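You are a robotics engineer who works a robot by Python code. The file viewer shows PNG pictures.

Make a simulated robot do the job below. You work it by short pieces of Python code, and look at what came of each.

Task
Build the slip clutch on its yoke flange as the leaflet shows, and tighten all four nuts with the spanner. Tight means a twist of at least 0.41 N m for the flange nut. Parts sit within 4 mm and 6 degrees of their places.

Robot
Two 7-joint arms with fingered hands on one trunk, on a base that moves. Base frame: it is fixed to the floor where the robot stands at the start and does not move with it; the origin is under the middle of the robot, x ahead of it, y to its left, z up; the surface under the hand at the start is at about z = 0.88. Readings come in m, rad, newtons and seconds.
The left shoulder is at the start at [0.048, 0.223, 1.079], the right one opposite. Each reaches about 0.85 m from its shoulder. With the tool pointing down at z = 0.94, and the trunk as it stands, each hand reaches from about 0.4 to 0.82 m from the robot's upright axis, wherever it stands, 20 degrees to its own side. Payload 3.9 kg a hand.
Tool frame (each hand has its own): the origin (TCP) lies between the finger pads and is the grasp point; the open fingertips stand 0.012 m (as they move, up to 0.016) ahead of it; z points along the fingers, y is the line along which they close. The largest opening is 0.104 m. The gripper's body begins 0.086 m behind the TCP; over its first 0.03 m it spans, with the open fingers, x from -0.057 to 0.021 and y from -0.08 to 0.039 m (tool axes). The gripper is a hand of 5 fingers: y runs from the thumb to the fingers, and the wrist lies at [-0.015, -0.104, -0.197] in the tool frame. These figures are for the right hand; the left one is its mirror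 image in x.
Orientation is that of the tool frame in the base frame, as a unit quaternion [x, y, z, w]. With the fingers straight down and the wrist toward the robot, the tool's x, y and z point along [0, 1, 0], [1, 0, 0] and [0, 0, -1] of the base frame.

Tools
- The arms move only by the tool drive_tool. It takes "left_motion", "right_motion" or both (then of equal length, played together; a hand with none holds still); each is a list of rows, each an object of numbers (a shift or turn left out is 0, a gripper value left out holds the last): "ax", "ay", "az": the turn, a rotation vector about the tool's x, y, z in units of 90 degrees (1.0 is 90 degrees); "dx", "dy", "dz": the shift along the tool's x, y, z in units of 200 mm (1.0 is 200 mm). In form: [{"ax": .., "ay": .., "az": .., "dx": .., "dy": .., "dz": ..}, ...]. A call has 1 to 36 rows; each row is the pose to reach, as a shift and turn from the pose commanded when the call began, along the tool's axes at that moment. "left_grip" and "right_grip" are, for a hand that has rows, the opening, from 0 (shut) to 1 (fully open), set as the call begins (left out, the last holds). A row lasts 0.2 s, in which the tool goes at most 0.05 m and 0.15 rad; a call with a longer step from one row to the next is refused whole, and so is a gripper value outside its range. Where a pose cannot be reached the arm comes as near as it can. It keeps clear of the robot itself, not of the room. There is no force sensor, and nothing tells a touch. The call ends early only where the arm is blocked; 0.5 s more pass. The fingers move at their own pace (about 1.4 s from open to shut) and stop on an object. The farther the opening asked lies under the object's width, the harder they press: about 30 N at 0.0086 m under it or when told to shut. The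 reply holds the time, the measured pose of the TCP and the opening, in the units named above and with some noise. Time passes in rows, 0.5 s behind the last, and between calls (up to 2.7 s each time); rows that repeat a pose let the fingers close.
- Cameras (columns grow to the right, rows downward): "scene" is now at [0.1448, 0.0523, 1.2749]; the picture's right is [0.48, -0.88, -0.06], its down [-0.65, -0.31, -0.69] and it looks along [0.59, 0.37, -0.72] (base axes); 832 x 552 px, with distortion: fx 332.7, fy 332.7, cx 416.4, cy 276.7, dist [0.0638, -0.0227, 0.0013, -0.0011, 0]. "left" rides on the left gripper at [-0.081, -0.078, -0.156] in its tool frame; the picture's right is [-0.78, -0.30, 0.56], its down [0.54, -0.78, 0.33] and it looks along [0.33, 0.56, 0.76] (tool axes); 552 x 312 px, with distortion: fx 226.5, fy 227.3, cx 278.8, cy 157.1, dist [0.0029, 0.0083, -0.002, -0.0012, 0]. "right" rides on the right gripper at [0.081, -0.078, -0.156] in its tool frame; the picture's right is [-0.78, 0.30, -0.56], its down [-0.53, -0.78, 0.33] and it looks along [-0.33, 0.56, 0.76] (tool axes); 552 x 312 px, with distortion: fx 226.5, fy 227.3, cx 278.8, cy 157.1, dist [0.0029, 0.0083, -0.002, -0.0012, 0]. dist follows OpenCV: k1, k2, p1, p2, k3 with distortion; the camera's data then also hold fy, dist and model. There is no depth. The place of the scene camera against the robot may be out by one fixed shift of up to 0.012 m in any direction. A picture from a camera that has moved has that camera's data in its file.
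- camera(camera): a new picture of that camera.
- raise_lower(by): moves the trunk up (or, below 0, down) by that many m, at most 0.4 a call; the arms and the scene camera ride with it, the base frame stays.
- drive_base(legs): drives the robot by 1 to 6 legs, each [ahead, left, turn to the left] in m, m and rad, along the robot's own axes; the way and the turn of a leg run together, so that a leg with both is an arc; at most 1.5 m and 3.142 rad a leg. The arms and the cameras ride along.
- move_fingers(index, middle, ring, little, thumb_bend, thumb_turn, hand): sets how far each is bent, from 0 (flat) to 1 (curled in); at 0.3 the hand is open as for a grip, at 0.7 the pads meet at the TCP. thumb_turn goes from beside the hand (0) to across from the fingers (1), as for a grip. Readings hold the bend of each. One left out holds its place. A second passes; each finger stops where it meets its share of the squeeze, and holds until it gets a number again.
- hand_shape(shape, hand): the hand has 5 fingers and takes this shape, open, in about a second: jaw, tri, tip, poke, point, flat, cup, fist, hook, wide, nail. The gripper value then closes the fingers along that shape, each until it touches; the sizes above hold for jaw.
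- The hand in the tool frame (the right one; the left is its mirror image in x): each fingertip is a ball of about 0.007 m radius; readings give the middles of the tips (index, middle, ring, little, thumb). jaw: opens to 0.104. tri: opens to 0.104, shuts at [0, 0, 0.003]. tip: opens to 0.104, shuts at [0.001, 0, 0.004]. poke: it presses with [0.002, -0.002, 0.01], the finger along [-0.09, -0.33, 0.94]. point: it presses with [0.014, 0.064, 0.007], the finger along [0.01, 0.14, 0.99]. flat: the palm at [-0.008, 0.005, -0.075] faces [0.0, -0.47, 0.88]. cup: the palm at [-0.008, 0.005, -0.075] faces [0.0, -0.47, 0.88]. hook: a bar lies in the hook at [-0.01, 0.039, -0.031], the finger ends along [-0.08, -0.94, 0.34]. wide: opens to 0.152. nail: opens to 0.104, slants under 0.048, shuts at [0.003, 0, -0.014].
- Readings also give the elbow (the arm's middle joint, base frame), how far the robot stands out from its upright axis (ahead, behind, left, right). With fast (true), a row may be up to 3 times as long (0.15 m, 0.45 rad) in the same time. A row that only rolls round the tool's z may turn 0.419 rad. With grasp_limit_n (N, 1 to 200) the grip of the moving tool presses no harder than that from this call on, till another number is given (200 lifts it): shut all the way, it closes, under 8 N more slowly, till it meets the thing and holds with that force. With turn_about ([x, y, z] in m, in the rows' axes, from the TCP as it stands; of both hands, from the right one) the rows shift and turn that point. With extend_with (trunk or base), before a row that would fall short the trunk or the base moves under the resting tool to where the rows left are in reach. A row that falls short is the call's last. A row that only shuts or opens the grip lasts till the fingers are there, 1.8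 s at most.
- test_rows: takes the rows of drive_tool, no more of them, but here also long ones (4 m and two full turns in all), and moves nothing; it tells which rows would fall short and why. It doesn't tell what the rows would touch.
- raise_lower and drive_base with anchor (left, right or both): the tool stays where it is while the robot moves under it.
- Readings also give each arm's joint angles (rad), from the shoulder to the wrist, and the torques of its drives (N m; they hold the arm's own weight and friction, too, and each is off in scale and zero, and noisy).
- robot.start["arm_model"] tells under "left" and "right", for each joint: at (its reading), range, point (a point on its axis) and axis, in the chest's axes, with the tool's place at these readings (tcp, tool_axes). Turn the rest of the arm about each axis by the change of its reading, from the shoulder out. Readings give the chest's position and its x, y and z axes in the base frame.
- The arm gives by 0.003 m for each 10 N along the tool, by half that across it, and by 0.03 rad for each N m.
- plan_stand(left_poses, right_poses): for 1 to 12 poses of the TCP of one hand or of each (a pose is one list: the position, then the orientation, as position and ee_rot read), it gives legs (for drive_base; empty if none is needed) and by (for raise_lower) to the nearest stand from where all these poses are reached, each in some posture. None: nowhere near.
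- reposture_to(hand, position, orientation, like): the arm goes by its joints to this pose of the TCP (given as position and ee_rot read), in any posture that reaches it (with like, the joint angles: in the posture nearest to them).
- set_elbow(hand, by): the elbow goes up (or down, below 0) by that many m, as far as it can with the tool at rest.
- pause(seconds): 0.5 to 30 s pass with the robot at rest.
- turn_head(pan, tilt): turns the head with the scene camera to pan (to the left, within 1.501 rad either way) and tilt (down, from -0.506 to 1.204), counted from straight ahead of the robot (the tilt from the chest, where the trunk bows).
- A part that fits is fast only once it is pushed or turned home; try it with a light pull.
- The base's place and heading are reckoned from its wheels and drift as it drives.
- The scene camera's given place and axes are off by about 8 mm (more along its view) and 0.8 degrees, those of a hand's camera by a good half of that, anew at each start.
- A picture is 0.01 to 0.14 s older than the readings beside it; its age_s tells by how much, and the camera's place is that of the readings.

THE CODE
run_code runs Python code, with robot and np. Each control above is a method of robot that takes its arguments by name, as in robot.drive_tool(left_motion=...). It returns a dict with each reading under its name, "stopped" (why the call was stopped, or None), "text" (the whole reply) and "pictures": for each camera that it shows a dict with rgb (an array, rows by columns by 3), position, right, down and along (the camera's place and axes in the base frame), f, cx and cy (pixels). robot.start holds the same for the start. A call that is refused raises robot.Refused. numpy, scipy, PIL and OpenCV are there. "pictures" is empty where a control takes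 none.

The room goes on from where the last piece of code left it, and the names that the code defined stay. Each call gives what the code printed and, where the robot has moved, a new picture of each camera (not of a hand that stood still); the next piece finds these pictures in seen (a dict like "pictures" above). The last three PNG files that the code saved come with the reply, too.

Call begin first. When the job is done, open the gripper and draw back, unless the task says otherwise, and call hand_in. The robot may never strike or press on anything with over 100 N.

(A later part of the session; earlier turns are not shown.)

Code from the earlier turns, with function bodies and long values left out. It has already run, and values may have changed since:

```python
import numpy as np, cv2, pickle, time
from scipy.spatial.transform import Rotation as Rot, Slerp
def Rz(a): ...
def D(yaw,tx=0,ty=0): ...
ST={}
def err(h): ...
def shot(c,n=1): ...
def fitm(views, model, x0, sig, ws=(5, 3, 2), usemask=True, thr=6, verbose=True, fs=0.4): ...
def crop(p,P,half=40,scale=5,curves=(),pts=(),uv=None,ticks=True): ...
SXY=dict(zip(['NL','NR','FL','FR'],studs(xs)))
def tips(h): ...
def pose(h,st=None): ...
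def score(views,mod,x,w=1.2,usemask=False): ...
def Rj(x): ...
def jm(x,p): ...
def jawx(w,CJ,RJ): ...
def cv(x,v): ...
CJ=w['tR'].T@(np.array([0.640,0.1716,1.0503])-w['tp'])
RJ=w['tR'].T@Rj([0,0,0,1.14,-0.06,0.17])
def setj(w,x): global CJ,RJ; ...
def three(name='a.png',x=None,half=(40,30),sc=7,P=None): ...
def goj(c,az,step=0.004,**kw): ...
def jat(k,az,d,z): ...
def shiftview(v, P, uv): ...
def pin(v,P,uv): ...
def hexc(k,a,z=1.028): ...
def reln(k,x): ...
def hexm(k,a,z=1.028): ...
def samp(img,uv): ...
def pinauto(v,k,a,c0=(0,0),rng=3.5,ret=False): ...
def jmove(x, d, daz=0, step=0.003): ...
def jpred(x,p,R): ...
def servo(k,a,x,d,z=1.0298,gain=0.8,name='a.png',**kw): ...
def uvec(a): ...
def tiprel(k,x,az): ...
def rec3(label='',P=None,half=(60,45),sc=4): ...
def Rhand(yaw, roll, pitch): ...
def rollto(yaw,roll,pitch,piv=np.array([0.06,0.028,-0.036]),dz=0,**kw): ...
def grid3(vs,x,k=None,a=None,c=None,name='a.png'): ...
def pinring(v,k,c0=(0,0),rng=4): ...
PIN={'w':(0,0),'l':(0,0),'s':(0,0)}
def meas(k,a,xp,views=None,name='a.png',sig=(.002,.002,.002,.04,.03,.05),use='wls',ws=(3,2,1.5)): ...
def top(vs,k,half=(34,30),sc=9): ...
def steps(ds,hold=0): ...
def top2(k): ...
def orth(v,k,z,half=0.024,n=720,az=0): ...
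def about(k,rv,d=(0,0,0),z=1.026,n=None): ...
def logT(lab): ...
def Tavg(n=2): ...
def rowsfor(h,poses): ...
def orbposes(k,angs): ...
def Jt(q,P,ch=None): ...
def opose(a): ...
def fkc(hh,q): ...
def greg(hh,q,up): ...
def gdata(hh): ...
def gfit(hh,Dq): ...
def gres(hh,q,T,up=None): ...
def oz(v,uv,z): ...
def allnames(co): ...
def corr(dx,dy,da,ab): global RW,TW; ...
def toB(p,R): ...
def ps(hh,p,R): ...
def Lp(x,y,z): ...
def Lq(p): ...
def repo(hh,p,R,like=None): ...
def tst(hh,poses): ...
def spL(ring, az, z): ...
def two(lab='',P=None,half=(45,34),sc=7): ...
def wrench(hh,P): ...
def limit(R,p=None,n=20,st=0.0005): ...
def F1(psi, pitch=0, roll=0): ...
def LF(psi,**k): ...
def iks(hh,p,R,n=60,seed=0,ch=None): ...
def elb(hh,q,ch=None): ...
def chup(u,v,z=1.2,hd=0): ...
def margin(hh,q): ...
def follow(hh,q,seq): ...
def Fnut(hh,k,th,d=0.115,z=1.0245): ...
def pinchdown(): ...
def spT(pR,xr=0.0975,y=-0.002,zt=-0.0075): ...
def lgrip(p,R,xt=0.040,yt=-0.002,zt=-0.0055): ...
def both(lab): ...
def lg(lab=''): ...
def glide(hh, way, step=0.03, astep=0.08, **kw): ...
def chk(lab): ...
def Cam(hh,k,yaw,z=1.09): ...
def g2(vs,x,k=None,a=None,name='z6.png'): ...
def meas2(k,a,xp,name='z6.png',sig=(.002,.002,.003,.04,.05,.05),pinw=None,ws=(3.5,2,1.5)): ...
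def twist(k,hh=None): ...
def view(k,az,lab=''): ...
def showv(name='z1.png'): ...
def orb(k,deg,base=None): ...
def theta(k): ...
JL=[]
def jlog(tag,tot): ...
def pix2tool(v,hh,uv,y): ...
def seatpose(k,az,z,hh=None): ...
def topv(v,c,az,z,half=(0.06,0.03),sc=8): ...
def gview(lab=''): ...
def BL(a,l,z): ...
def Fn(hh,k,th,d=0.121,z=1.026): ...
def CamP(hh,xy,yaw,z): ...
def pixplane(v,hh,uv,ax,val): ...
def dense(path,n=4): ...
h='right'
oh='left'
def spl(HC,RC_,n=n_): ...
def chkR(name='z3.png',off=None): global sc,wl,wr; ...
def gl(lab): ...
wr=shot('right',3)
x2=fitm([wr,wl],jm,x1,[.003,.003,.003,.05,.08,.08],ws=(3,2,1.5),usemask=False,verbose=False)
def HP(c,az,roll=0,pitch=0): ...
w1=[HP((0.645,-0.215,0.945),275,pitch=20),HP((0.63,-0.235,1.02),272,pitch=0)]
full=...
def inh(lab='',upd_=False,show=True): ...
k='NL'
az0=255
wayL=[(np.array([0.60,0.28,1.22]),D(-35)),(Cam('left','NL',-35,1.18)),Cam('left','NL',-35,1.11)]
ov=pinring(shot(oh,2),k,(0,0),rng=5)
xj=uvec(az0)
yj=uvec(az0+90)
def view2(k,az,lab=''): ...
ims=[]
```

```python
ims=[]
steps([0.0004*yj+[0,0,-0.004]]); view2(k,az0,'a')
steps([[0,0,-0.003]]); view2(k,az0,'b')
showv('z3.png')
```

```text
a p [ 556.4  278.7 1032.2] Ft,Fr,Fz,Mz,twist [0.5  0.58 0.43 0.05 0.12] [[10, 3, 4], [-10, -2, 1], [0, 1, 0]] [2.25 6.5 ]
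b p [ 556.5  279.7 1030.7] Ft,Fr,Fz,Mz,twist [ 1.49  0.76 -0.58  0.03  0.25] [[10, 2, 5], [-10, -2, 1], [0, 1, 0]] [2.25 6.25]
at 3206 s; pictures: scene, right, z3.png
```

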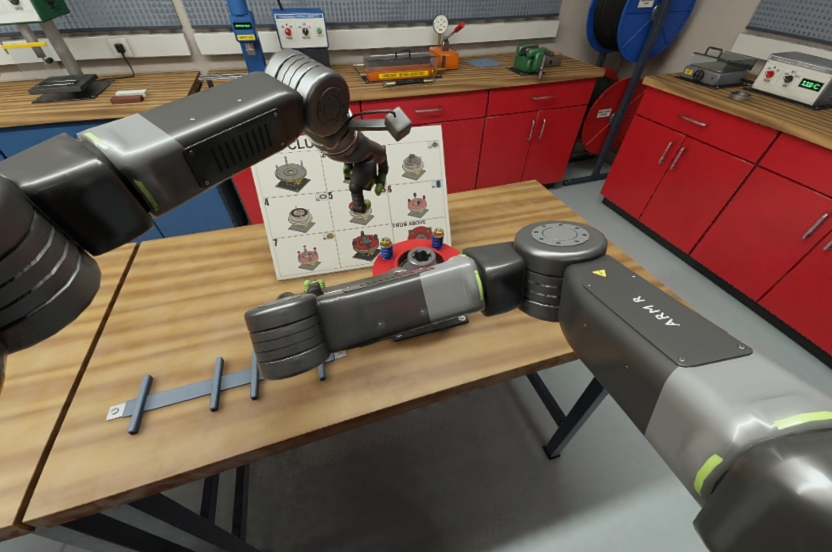

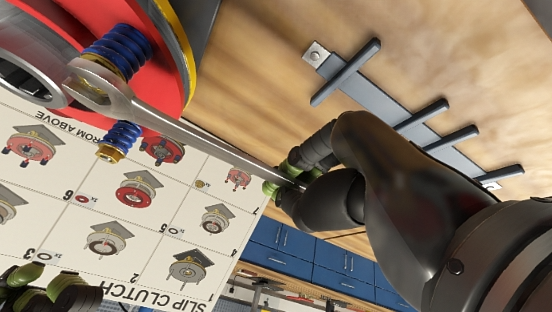

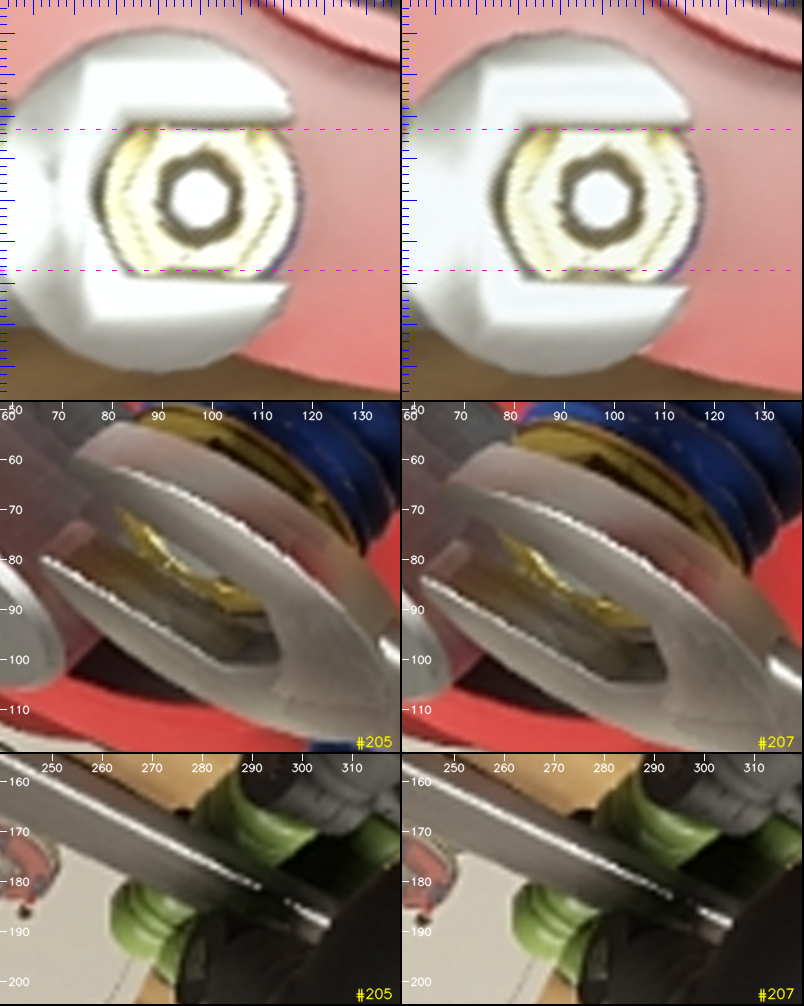

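```python
ims=[]
about(k,3*xj,d=0.0003*yj,z=1.03); view2(k,az0,'a')
steps([0.001*yj+[0,0,-0.001]]); view2(k,az0,'b')
showv('z1.png')
```

```text
a p [ 555.9  278.6 1028.3] Ft,Fr,Fz,Mz,twist [ 0.97  0.41 -0.34  0.01  0.15] [[10, 2, 5], [-10, -2, 1], [0, 1, 0]] [2.25 6.5 ]
b p [ 559.3  278.3 1028.9] Ft,Fr,Fz,Mz,twist [-0.71 -0.15  0.49  0.08 -0.02] [[10, 2, 5], [-10, -2, 1], [0, 1, 0]] [2.25 6.5 ]
at 3208 s; pictures: scene, right, z1.png
```

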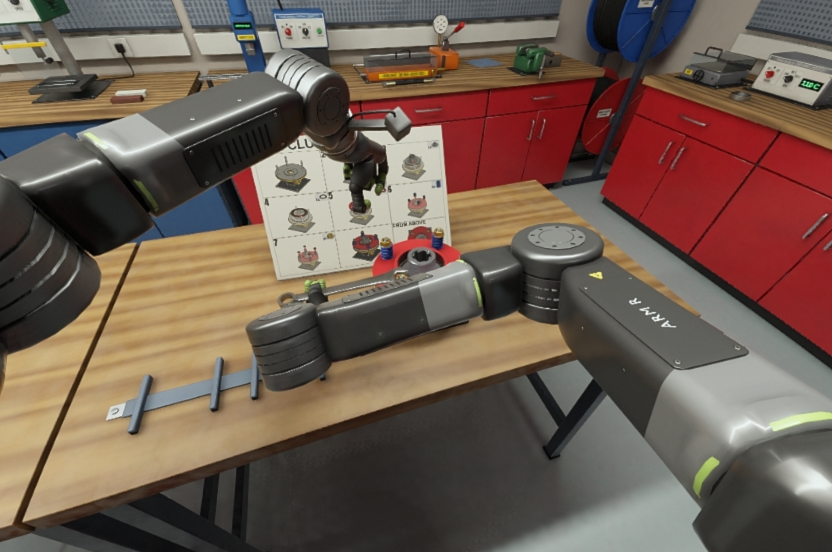

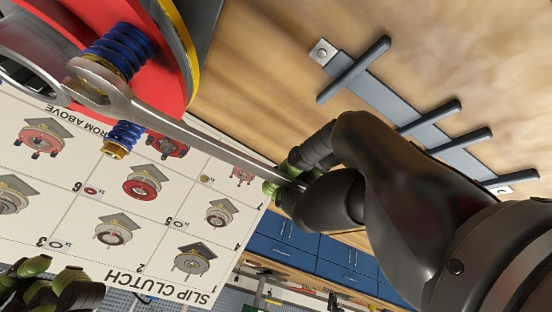

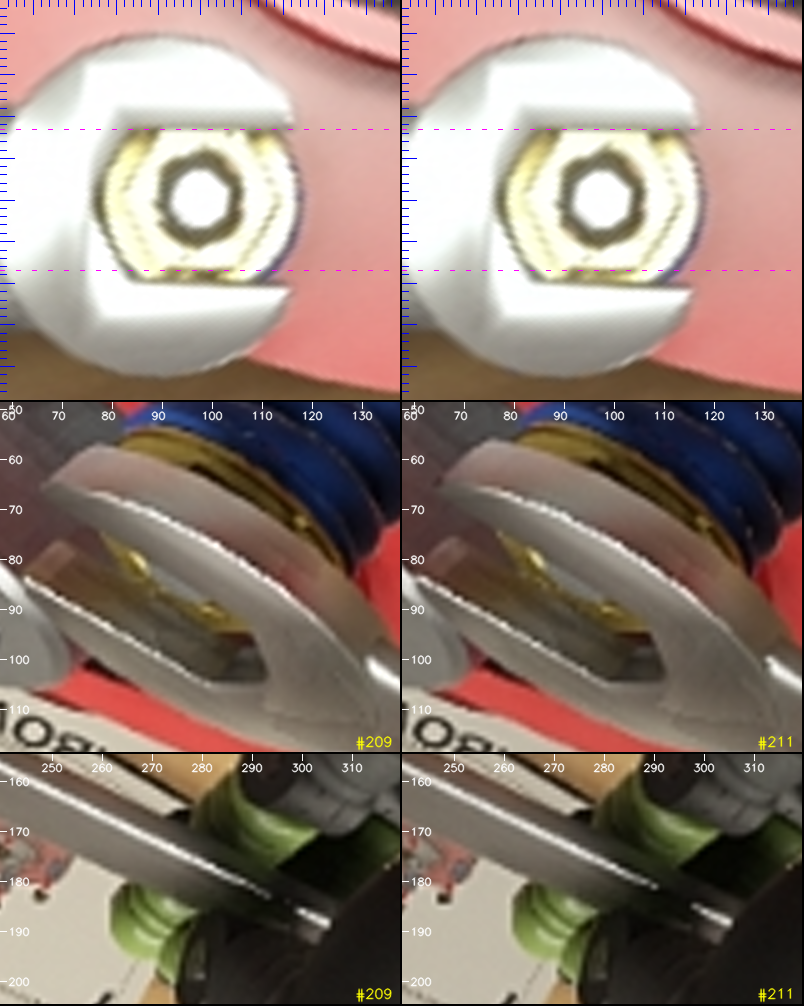

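```python
ims=[]
about(k,[0,0,2],d=0.001*yj); view2(k,az0,'a')
steps([0.001*yj]); view2(k,az0,'b')
showv('z2.png')
```

```text
a p [ 554.1  279.8 1028.6] Ft,Fr,Fz,Mz,twist [-0.05  0.22  0.56 -0.02 -0.03] [[10, 2, 5], [-10, -2, 1], [0, 1, 0]] [2.25 6.5 ]
b p [ 553.6  278.3 1028.8] Ft,Fr,Fz,Mz,twist [-0.05  0.18  0.27  0.01 -0.  ] [[10, 2, 5], [-10, -2, 1], [0, 1, 0]] [2.25 6.25]
at 3209 s; pictures: scene, right, z2.png
```

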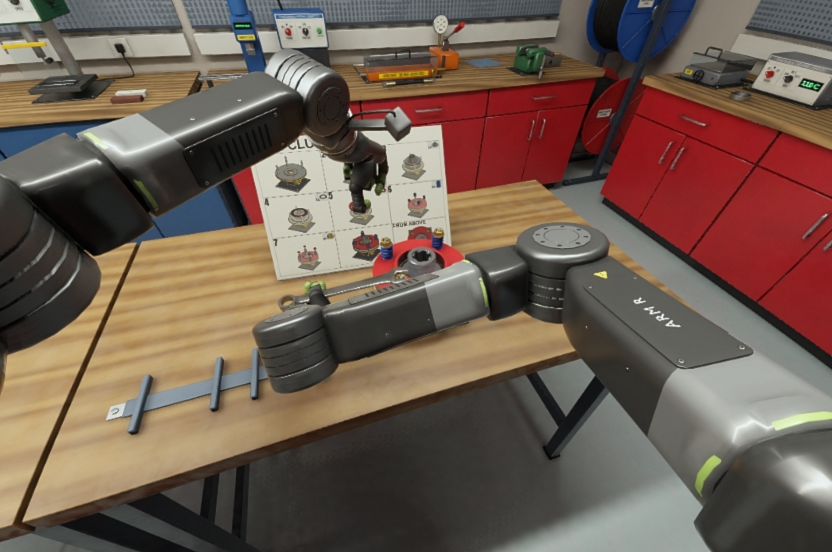

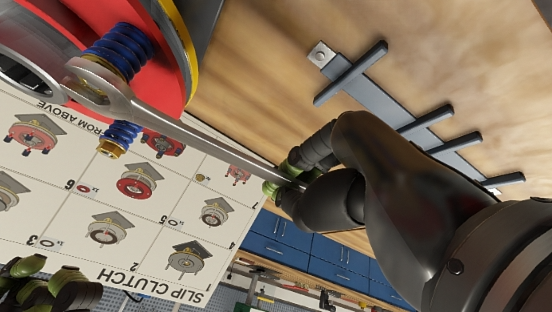

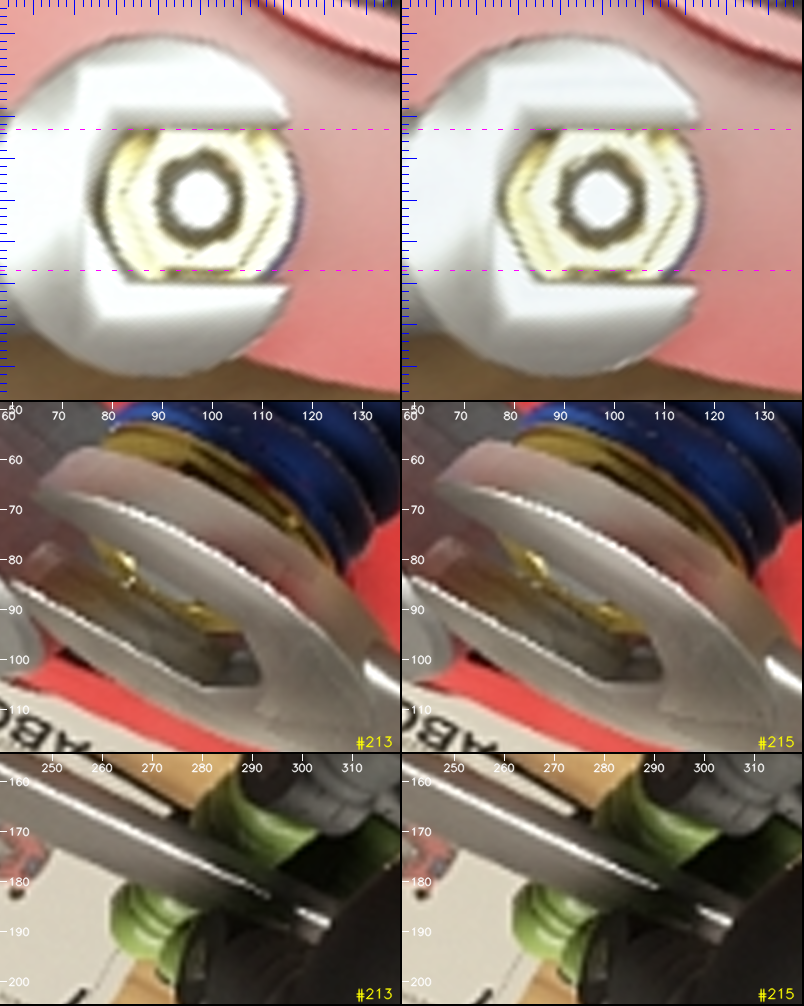

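```python
ims=[]
steps([0.0008*yj+[0,0,0.001]]); view2(k,az0,'a')
steps([0.001*yj]); view2(k,az0,'b')
showv('z3.png')
```

```text
a p [ 553.9  278.2 1029.8] Ft,Fr,Fz,Mz,twist [-1.61 -0.19  1.75  0.05 -0.18] [[10, 2, 5], [-10, -2, 1], [0, 1, 0]] [2.25 6.25]
b p [ 556.3  279.  1028.3] Ft,Fr,Fz,Mz,twist [ 0.93  0.24  0.34 -0.03  0.11] [[10, 2, 5], [-10, -2, 1], [0, 1, 0]] [2.25 6.25]
at 3210 s; pictures: scene, z3.png
```

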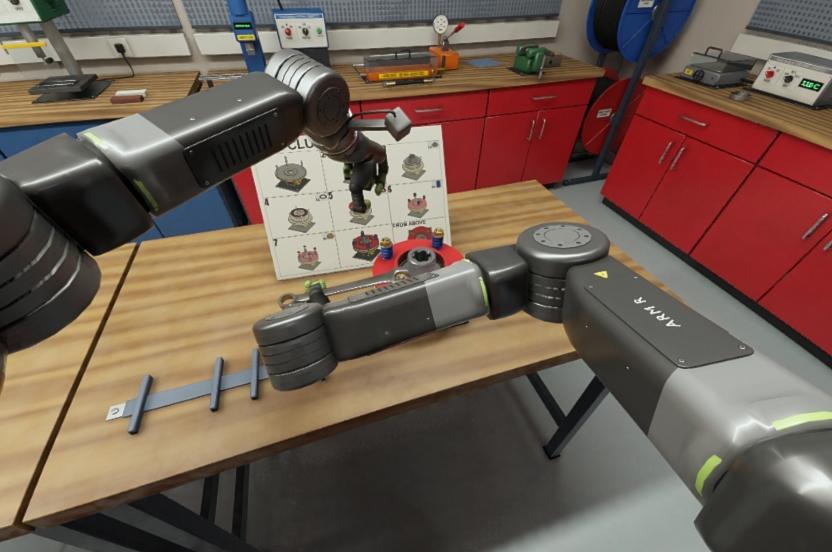

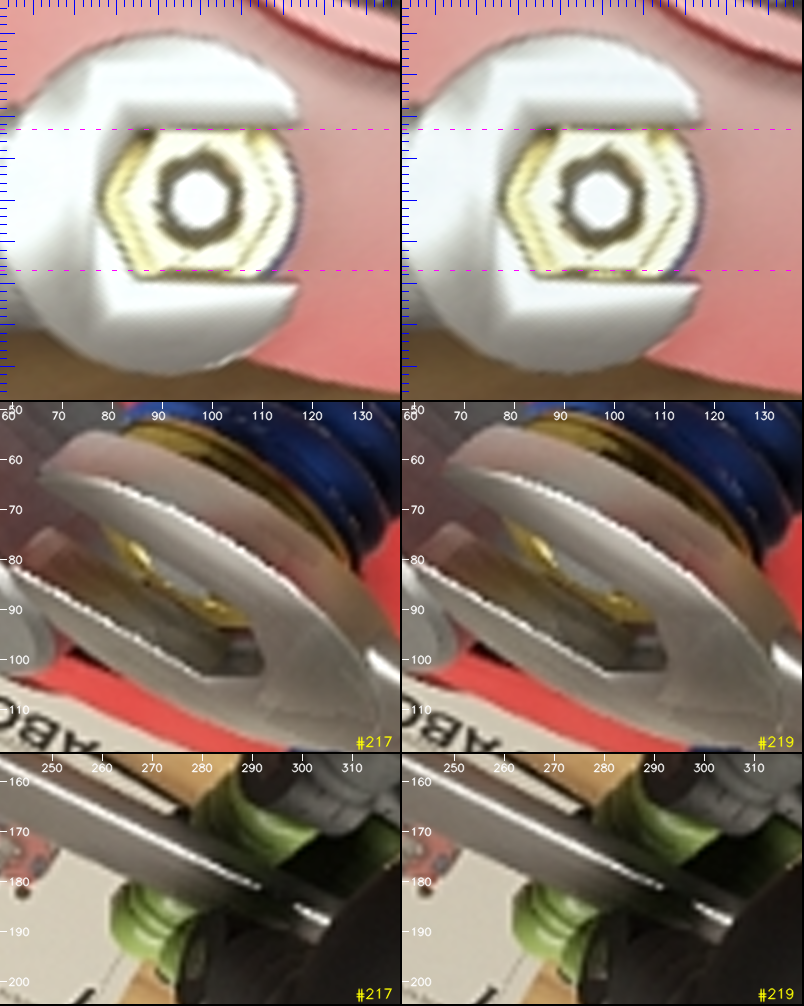

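```python
ims=[]
steps([[0,0,-0.002]]); view2(k,az0,'a')
about(k,-1.5*xj,d=-0.001*yj+[0,0,-0.001],z=1.03); w,ov=view2(k,az0,'b')
ims.append([orth(ov,k,1.028,n=800,az=az0,half=0.016)])
showv('z1.png')
```

```text
a p [ 556.3  277.  1026.9] Ft,Fr,Fz,Mz,twist [0.37 0.54 0.17 0.06 0.12] [[10, 2, 5], [-10, -2, 1], [0, 1, 0]] [2.25 6.5 ]
b p [ 555.3  278.  1026.3] Ft,Fr,Fz,Mz,twist [ 1.26  1.11 -0.46  0.    0.19] [[10, 2, 5], [-10, -2, 1], [0, 1, 0]] [2.25 6.5 ]
at 3211 s; pictures: scene, right, z1.png
```

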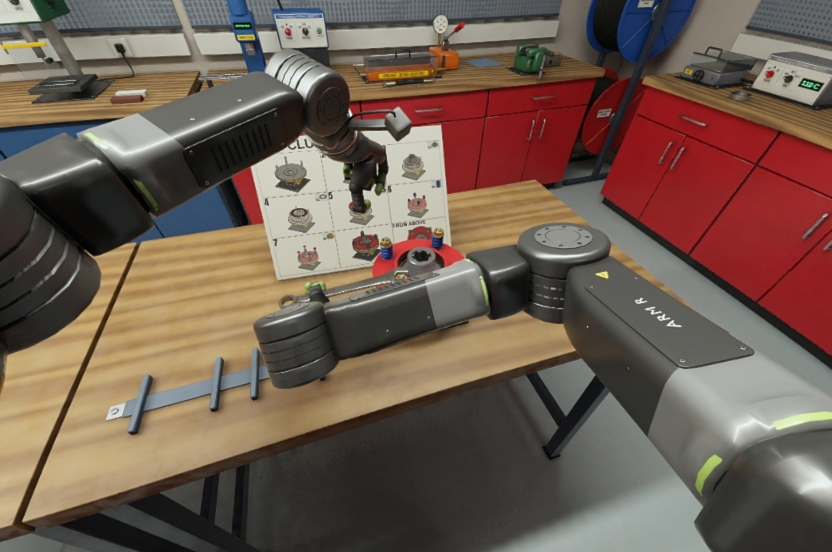

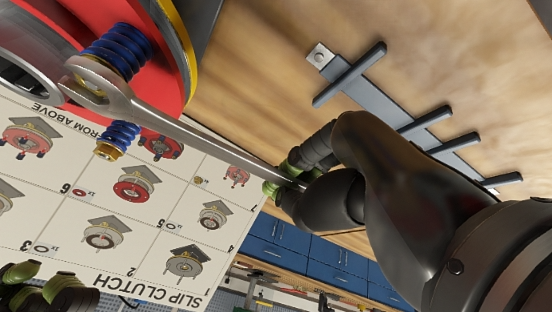

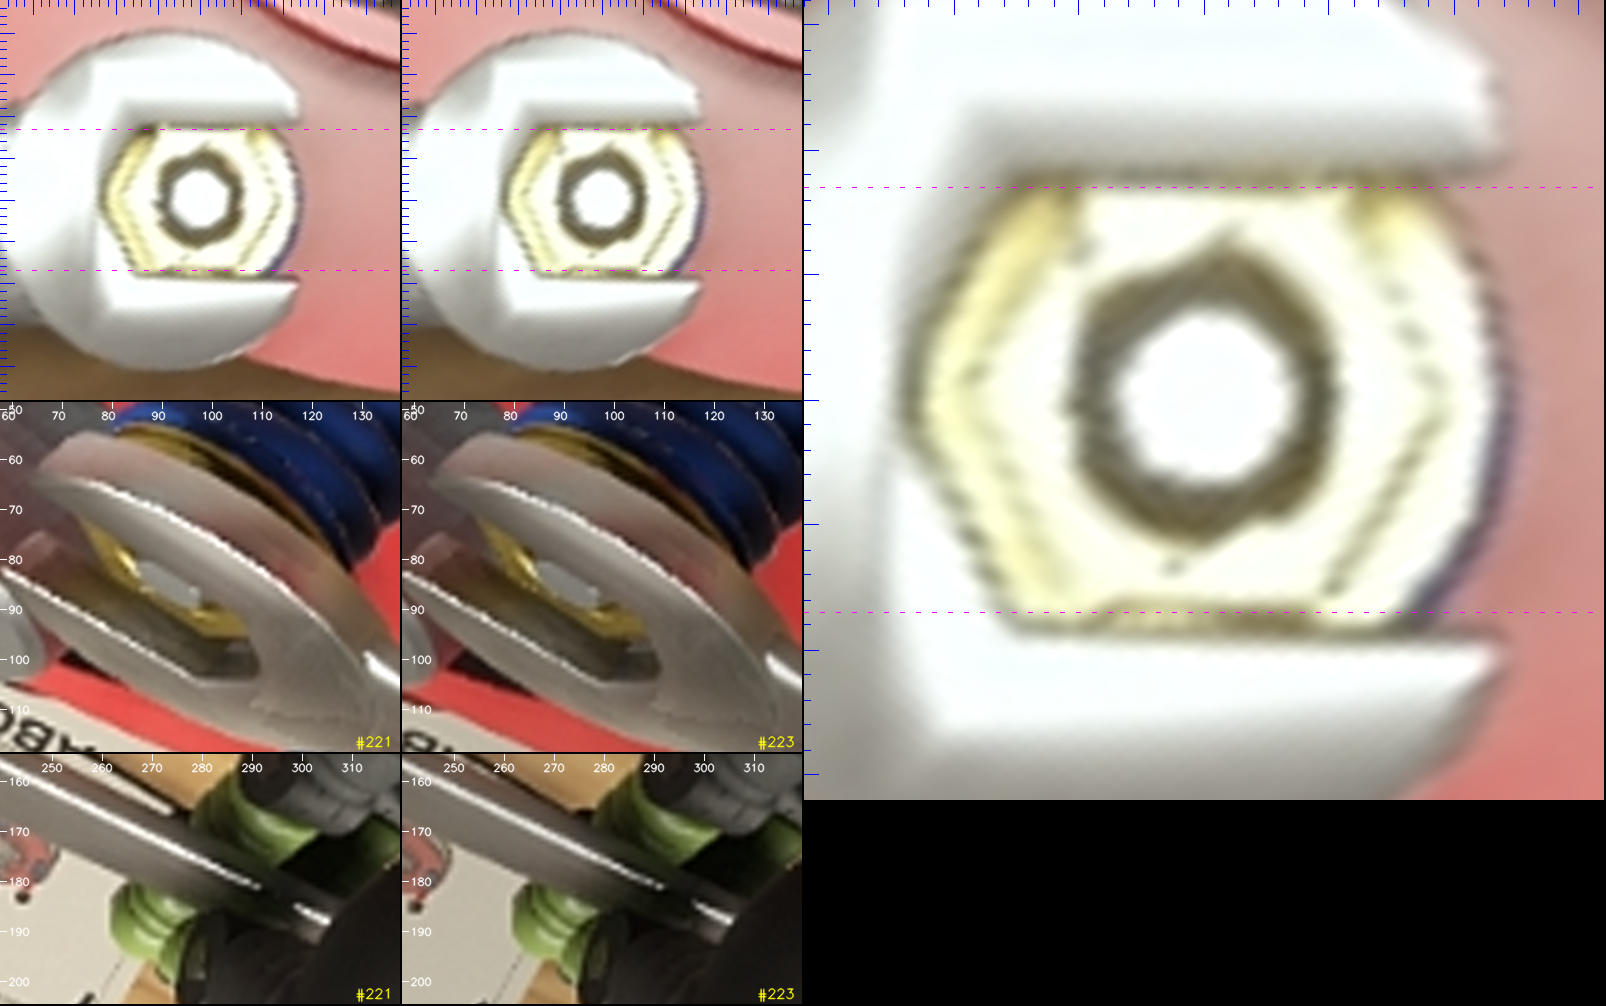

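```python
ims=[]
about(k,-1.5*xj+[0,0,1.0],d=-0.001*yj+[0,0,-0.002],z=1.028); view2(k,az0,'a')
steps([-0.001*yj+[0,0,-0.001],0.001*yj+[0,0,-0.001]]); w,ov=view2(k,az0,'b')
showv('z2.png')
```

```text
a p [ 552.8  277.  1025.6] Ft,Fr,Fz,Mz,twist [-2.21 -0.34  0.29  0.05 -0.27] [[10, 2, 5], [-10, -2, 1], [0, 1, 0]] [2.25 6.5 ]
b p [ 552.3  279.4 1022.6] Ft,Fr,Fz,Mz,twist [-1.44  2.65 -0.5   0.07 -0.14] [[10, 2, 5], [-10, -2, 1], [0, 1, 0]] [2.5 6.5]
at 3213 s; pictures: scene, right, z2.png
```

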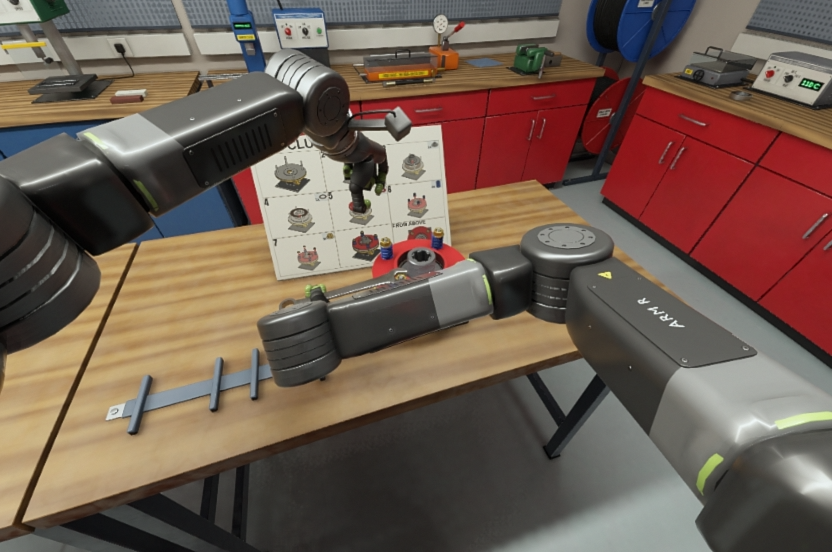

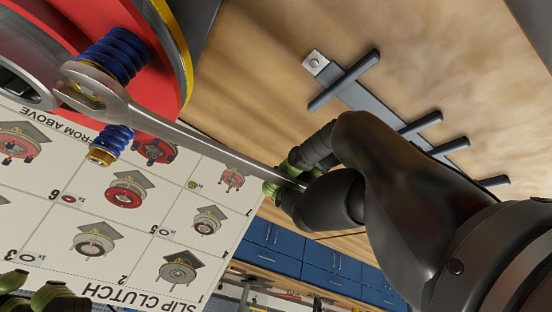

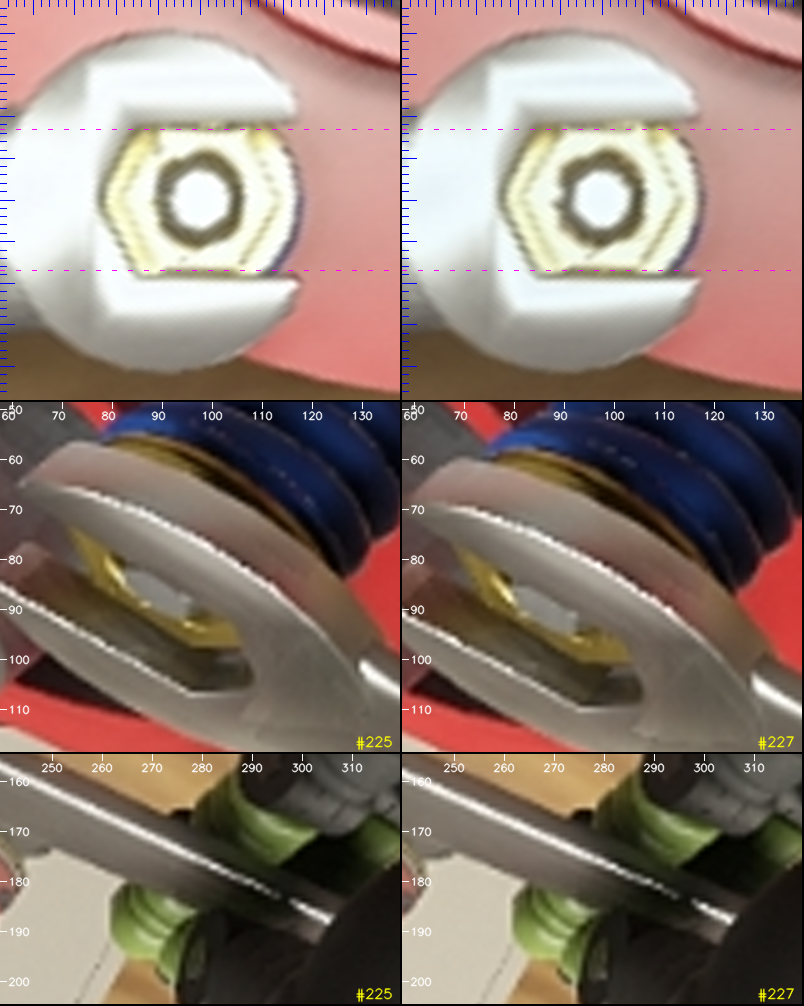

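```python
ims=[]
about(k,[0,0,-2],d=-0.001*xj); view2(k,az0,'a')
about(k,[0,0,-1.5]); view2(k,az0,'b')
about(k,[0,0,2.0],d=0.001*xj); view2(k,az0,'c')
showv('z3.png')
```

```text
a p [ 556.7  281.2 1023. ] Ft,Fr,Fz,Mz,twist [-0.34  0.3   0.09  0.1   0.04] [[10, 2, 5], [-10, -2, 1], [0, 1, 0]] [2.25 6.5 ]
b p [ 560.4  279.  1022.5] Ft,Fr,Fz,Mz,twist [ 0.82  0.69 -0.24  0.09  0.21] [[10, 2, 5], [-10, -2, 1], [1, 2, 0]] [2.25 6.5 ]
c p [ 555.4  279.3 1023.3] Ft,Fr,Fz,Mz,twist [-0.69 -0.33  0.95 -0.02 -0.12] [[10, 2, 5], [-10, -2, 1], [1, 2, 0]] [2.25 6.5 ]
at 3215 s; pictures: scene, z3.png
```

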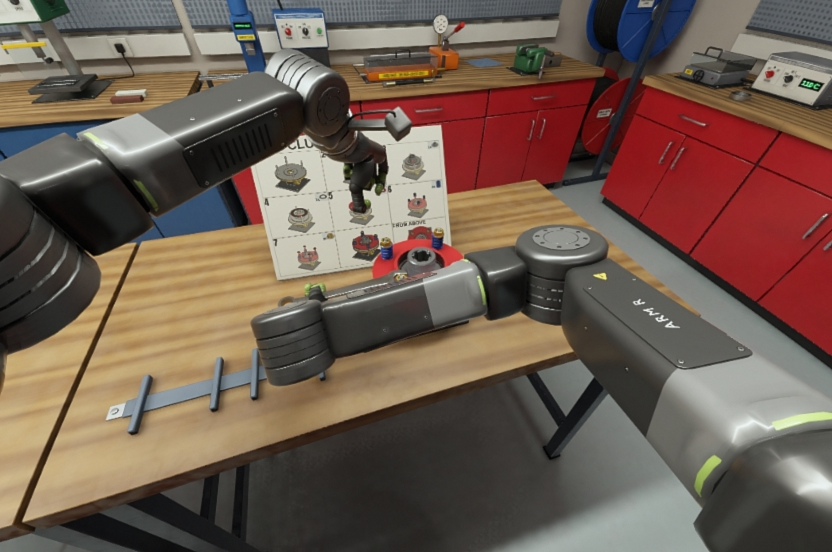

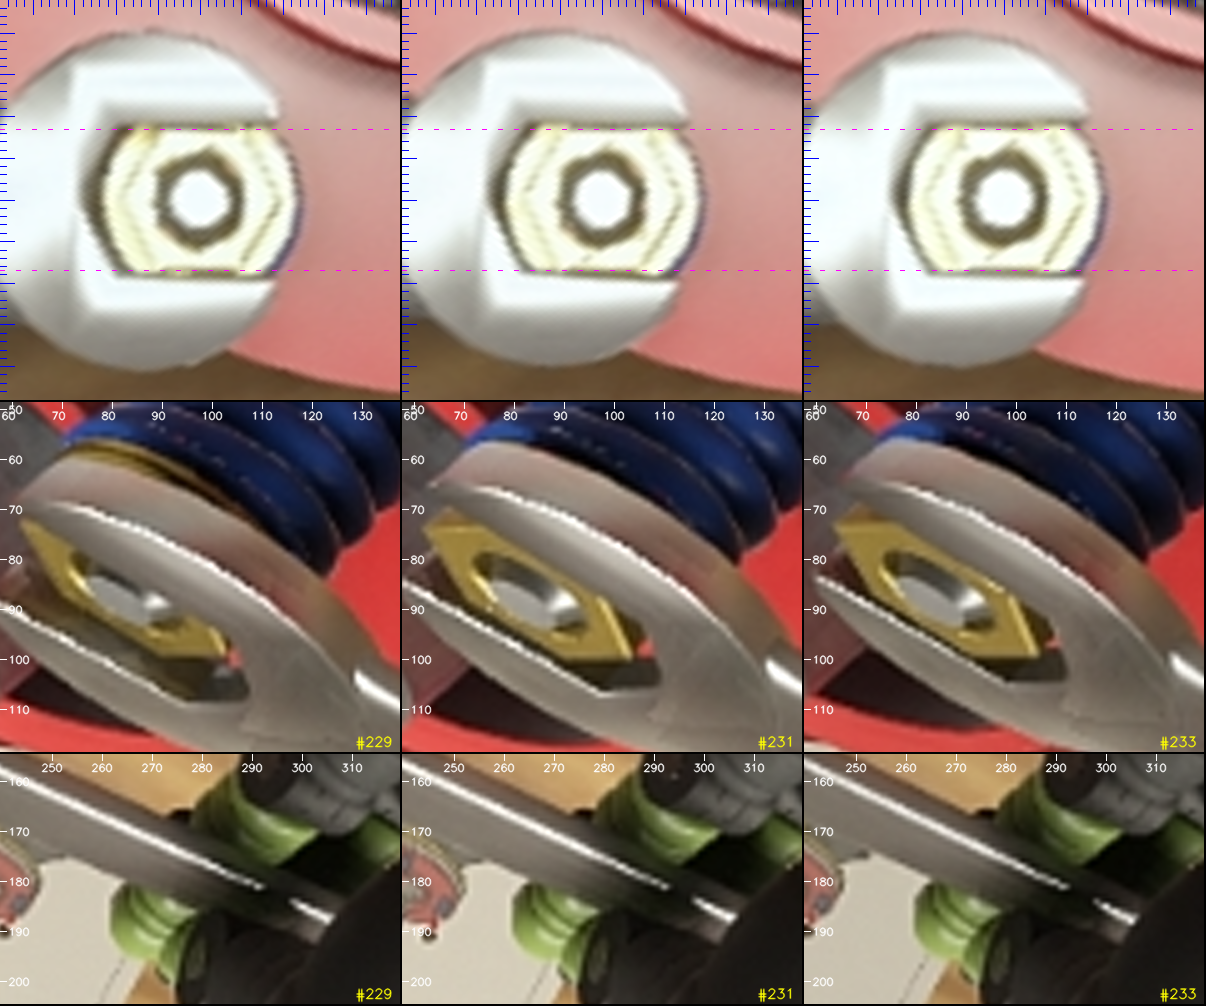

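```python
print(tst(h,[orb(k,-a) for a in range(5,65,5)]).split('\n')[0])
steps([0.0012*xj+[0,0,0.001]])
tot=0; ims=[]
def stroke(n,tag,da=5,every=2,stop=0.95,cam=True):
    global tot
    for i in range(n):
        fr=JL[-1]['tw'][1] if JL and JL[-1]['tag']==tag else 0
        dr=-np.clip(np.sign(fr)*max(abs(fr)-1.0,0)*0.0003,-0.001,0.001)
        r=about(k,[0,0,-da],d=dr*uvec(theta(k))); tot+=da; jlog(tag,tot)
        print(tot,'th %.1f'%theta(k),'g',JL[-1]['g'].round(2),JL[-1]['tw'].round(2),'err',err(h)[0].round(1))
        if i%every==every-1 or i==n-1 or JL[-1]['tw'][4]>stop: view2(k,az0-tot,'   ')
        if JL[-1]['tw'][4]>stop or np.linalg.norm(err(h)[0])>7: break
stroke(4,'NL1',every=1)
showv('z1.png')
```

```text
right hand would fall short: row 12 (row 12: joint 2 at its end (1 is at the shoulder); short by 0.009 m and 0.07 rad; the last pose is in reach with the trunk moved by -0.05 m; with extend_with the robot looks for a place from which the rows are in reach)
5 th 77.1 g [ 1.42 -0.26  0.53 -0.18 -0.38 -0.44 -0.04] [1.94 2.15 0.72 0.01 0.3 ] err [ 2.4 -1.7 -2.7]
    p [ 567.7  275.1 1024. ] Ft,Fr,Fz,Mz,twist [1.94 2.15 0.72 0.01 0.3 ] [[10, 2, 5], [-10, -2, 1], [1, 2, 0]] [2.25 6.5 ]
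10 th 72.4 g [ 0.16 -0.86  0.78 -0.45 -0.33 -0.49  0.08] [1.79 2.85 0.03 0.14 0.4 ] err [ 1.5 -1.5 -3.9]
    p [ 579.   271.8 1022.8] Ft,Fr,Fz,Mz,twist [1.79 2.85 0.03 0.14 0.4 ] [[10, 2, 5], [-10, -2, 1], [1, 2, 0]] [2.25 6.5 ]
15 th 67.5 g [ 1.02 -0.36  0.53 -0.35 -0.28 -0.12  0.1 ] [0.74 1.04 0.98 0.11 0.22] err [ 0.9 -1.9 -2.4]
    p [ 590.4  266.6 1024.3] Ft,Fr,Fz,Mz,twist [0.74 1.04 0.98 0.11 0.22] [[10, 2, 5], [-10, -2, 1], [1, 2, 0]] [2.   6.25]
20 th 62.4 g [ 0.49 -0.08  0.42 -0.67 -0.42 -0.2   0.13] [1.83 1.66 0.34 0.14 0.41] err [ 1.3 -1.7 -3.9]
    p [ 602.2  261.6 1022.8] Ft,Fr,Fz,Mz,twist [1.83 1.66 0.34 0.14 0.41] [[10, 2, 5], [-10, -2, 1], [1, 2, 0]] [2.25 6.5 ]
at 3221 s; pictures: scene, right, z1.png
```

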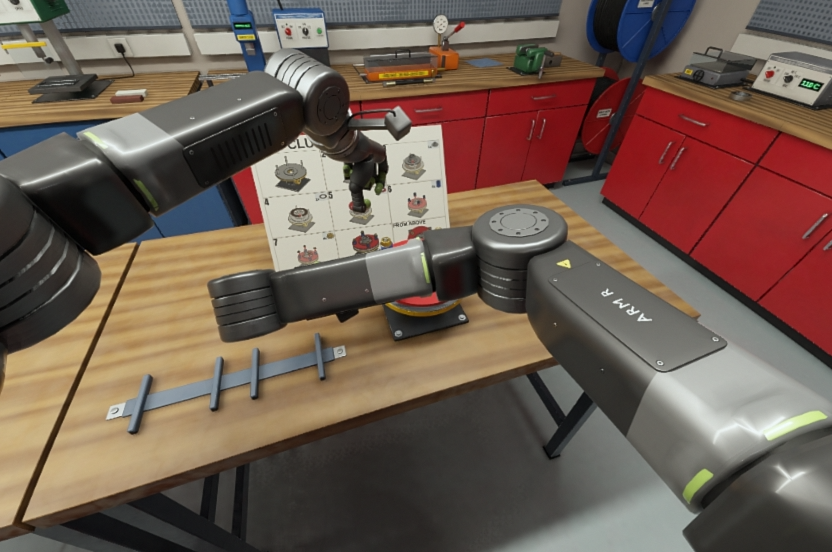

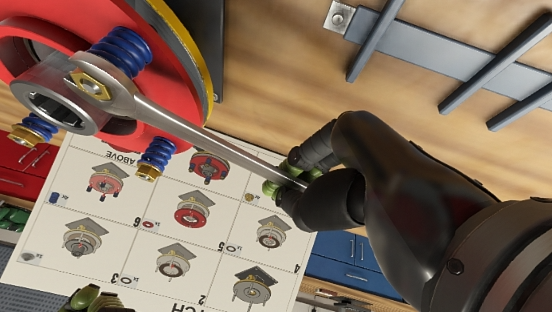

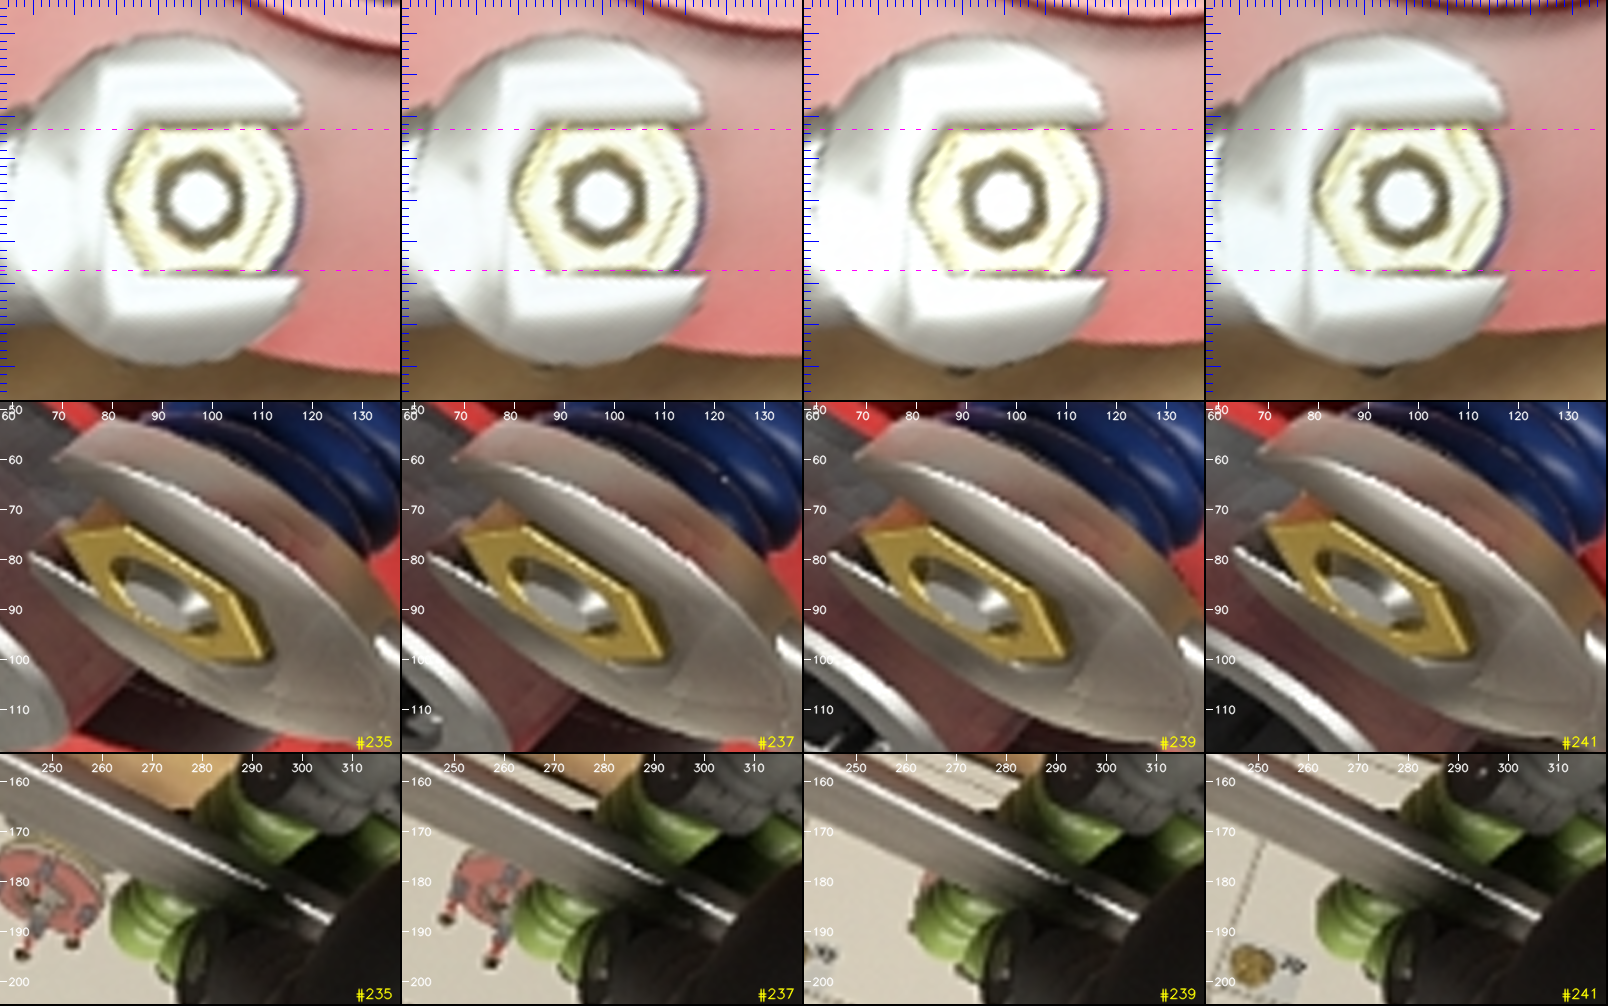

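```python
ims=[]
stroke(7,'NL1',every=2)
showv('z2.png')
```

```text
25 th 57.6 g [ 0.39 -0.18  0.51 -0.52 -0.36 -0.29  0.13] [1.42 1.93 0.27 0.14 0.35] err [ 0.5 -1.8 -2. ]
30 th 52.0 g [ 1.36 -0.63  0.59 -0.48 -0.49 -0.74  0.05] [1.71 4.09 0.36 0.14 0.39] err [ 1.7 -2.4 -2.3]
    p [ 623.9  247.1 1024.4] Ft,Fr,Fz,Mz,twist [1.71 4.09 0.36 0.14 0.39] [[10, 2, 5], [-10, -2, 1], [1, 2, 0]] [2.   6.25]
35 th 47.4 g [ 0.93 -0.    0.29 -0.33 -0.67 -0.62  0.14] [1.84 3.53 0.41 0.15 0.42] err [ 1.7 -0.8 -2.3]
40 th 43.1 g [ 0.25  0.69 -0.07 -0.6  -0.31 -0.17  0.12] [ 1.86  1.23 -0.25  0.1   0.37] err [ 0.3  0.4 -3.1]
    p [ 640.2  231.8 1023.6] Ft,Fr,Fz,Mz,twist [ 1.86  1.23 -0.25  0.1   0.37] [[10, 2, 5], [-10, -2, 1], [1, 2, 0]] [2.25 6.  ]
45 th 37.8 g [ 0.79  0.06  0.17 -0.77 -0.66 -0.71  0.11] [2.31 4.16 0.05 0.17 0.51] err [ 1.1  0.1 -2.3]
50 th 32.6 g [ 0.49  0.3   0.26 -0.61 -0.41 -0.67  0.07] [ 1.88  3.64 -0.39  0.13  0.4 ] err [ 1.5 -0.4 -3.2]
    p [ 656.   210.7 1023.5] Ft,Fr,Fz,Mz,twist [ 1.88  3.64 -0.39  0.13  0.4 ] [[10, 2, 5], [-10, -2, 1], [1, 2, 0]] [2.25 6.  ]
55 th 27.7 g [ 1.1   0.47 -0.   -0.36 -0.33 -0.33  0.18] [1.01 1.87 0.55 0.15 0.3 ] err [ 1.8  0.  -2.6]
    p [ 661.9  200.  1024.1] Ft,Fr,Fz,Mz,twist [1.01 1.87 0.55 0.15 0.3 ] [[10, 2, 5], [-10, -2, 1], [1, 2, 0]] [2. 6.]
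at 3229 s; pictures: scene, right, z2.png
```

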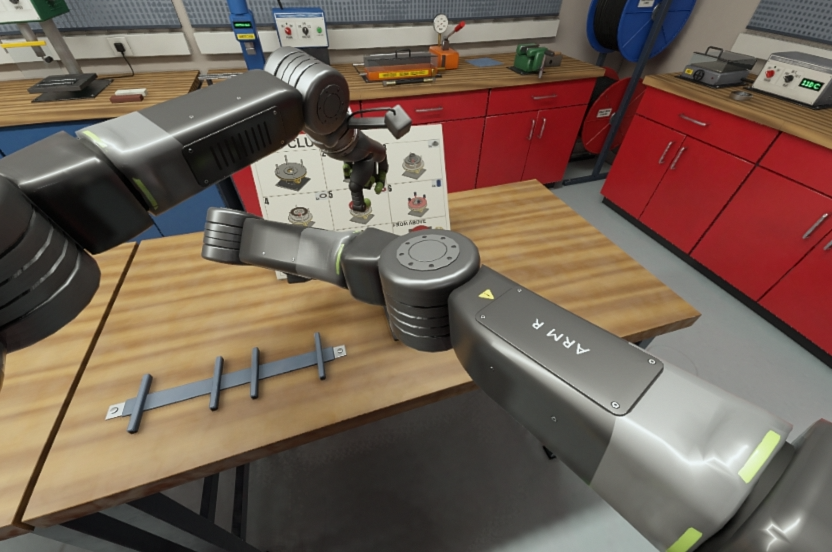

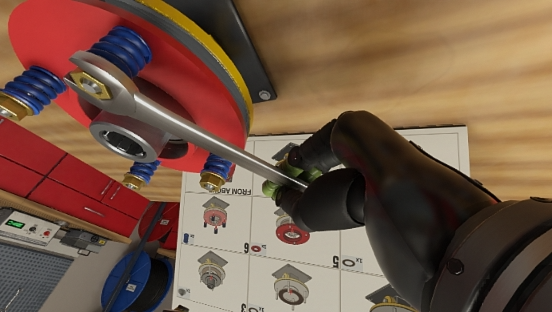

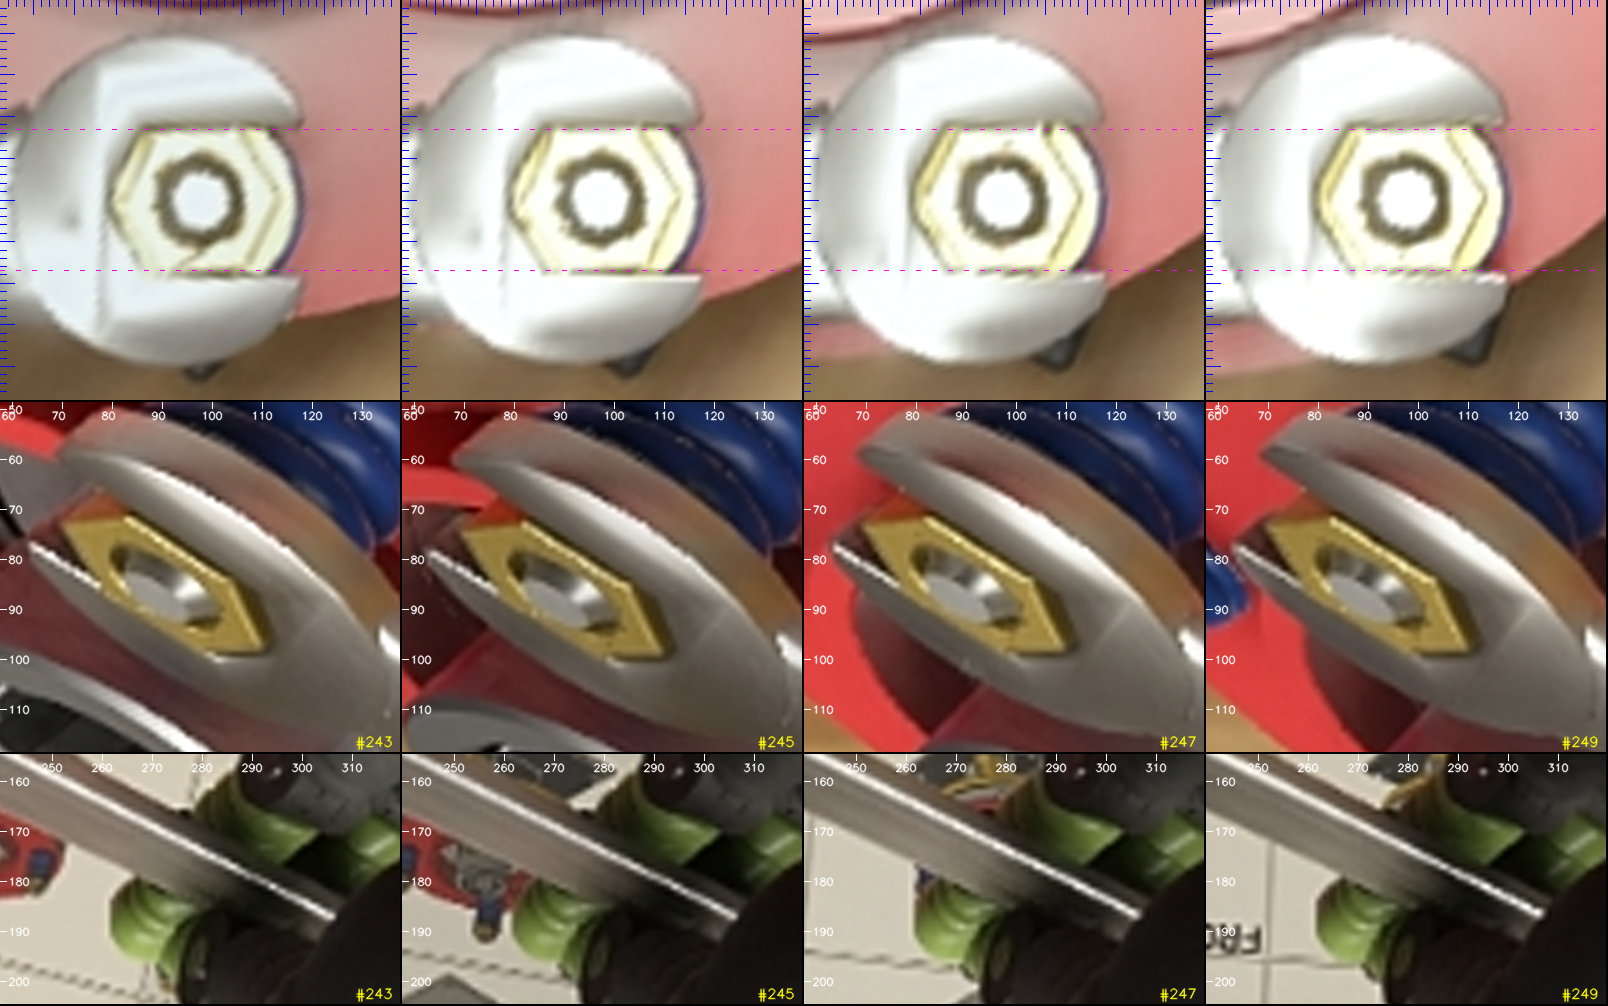

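```python
ims=[]
about(k,[0,0,2.5]); xj=uvec(200); steps([-0.002*xj]); view2(k,200,'out')
steps([[0,0,0.007]]); view2(k,200,'up7')
steps([[0,0,0.008]]); view2(k,200,'up15')
showv('z3.png')
```

```text
out p [ 660.3  205.3 1025.8] Ft,Fr,Fz,Mz,twist [-1.38 -0.96  1.04  0.1  -0.1 ] [[10, 2, 5], [-10, -2, 1], [1, 2, 0]] [2. 6.]
up7 p [ 661.9  205.7 1031.1] Ft,Fr,Fz,Mz,twist [-0.53 -0.38  1.5   0.03 -0.04] [[10, 2, 5], [-10, -2, 1], [1, 2, 0]] [2. 6.]
up15 p [ 658.8  206.3 1039.3] Ft,Fr,Fz,Mz,twist [-0.46 -0.17  1.3   0.03 -0.04] [[10, 2, 5], [-10, -2, 1], [1, 2, 0]] [2. 6.]
at 3234 s; pictures: scene, right, z3.png
```

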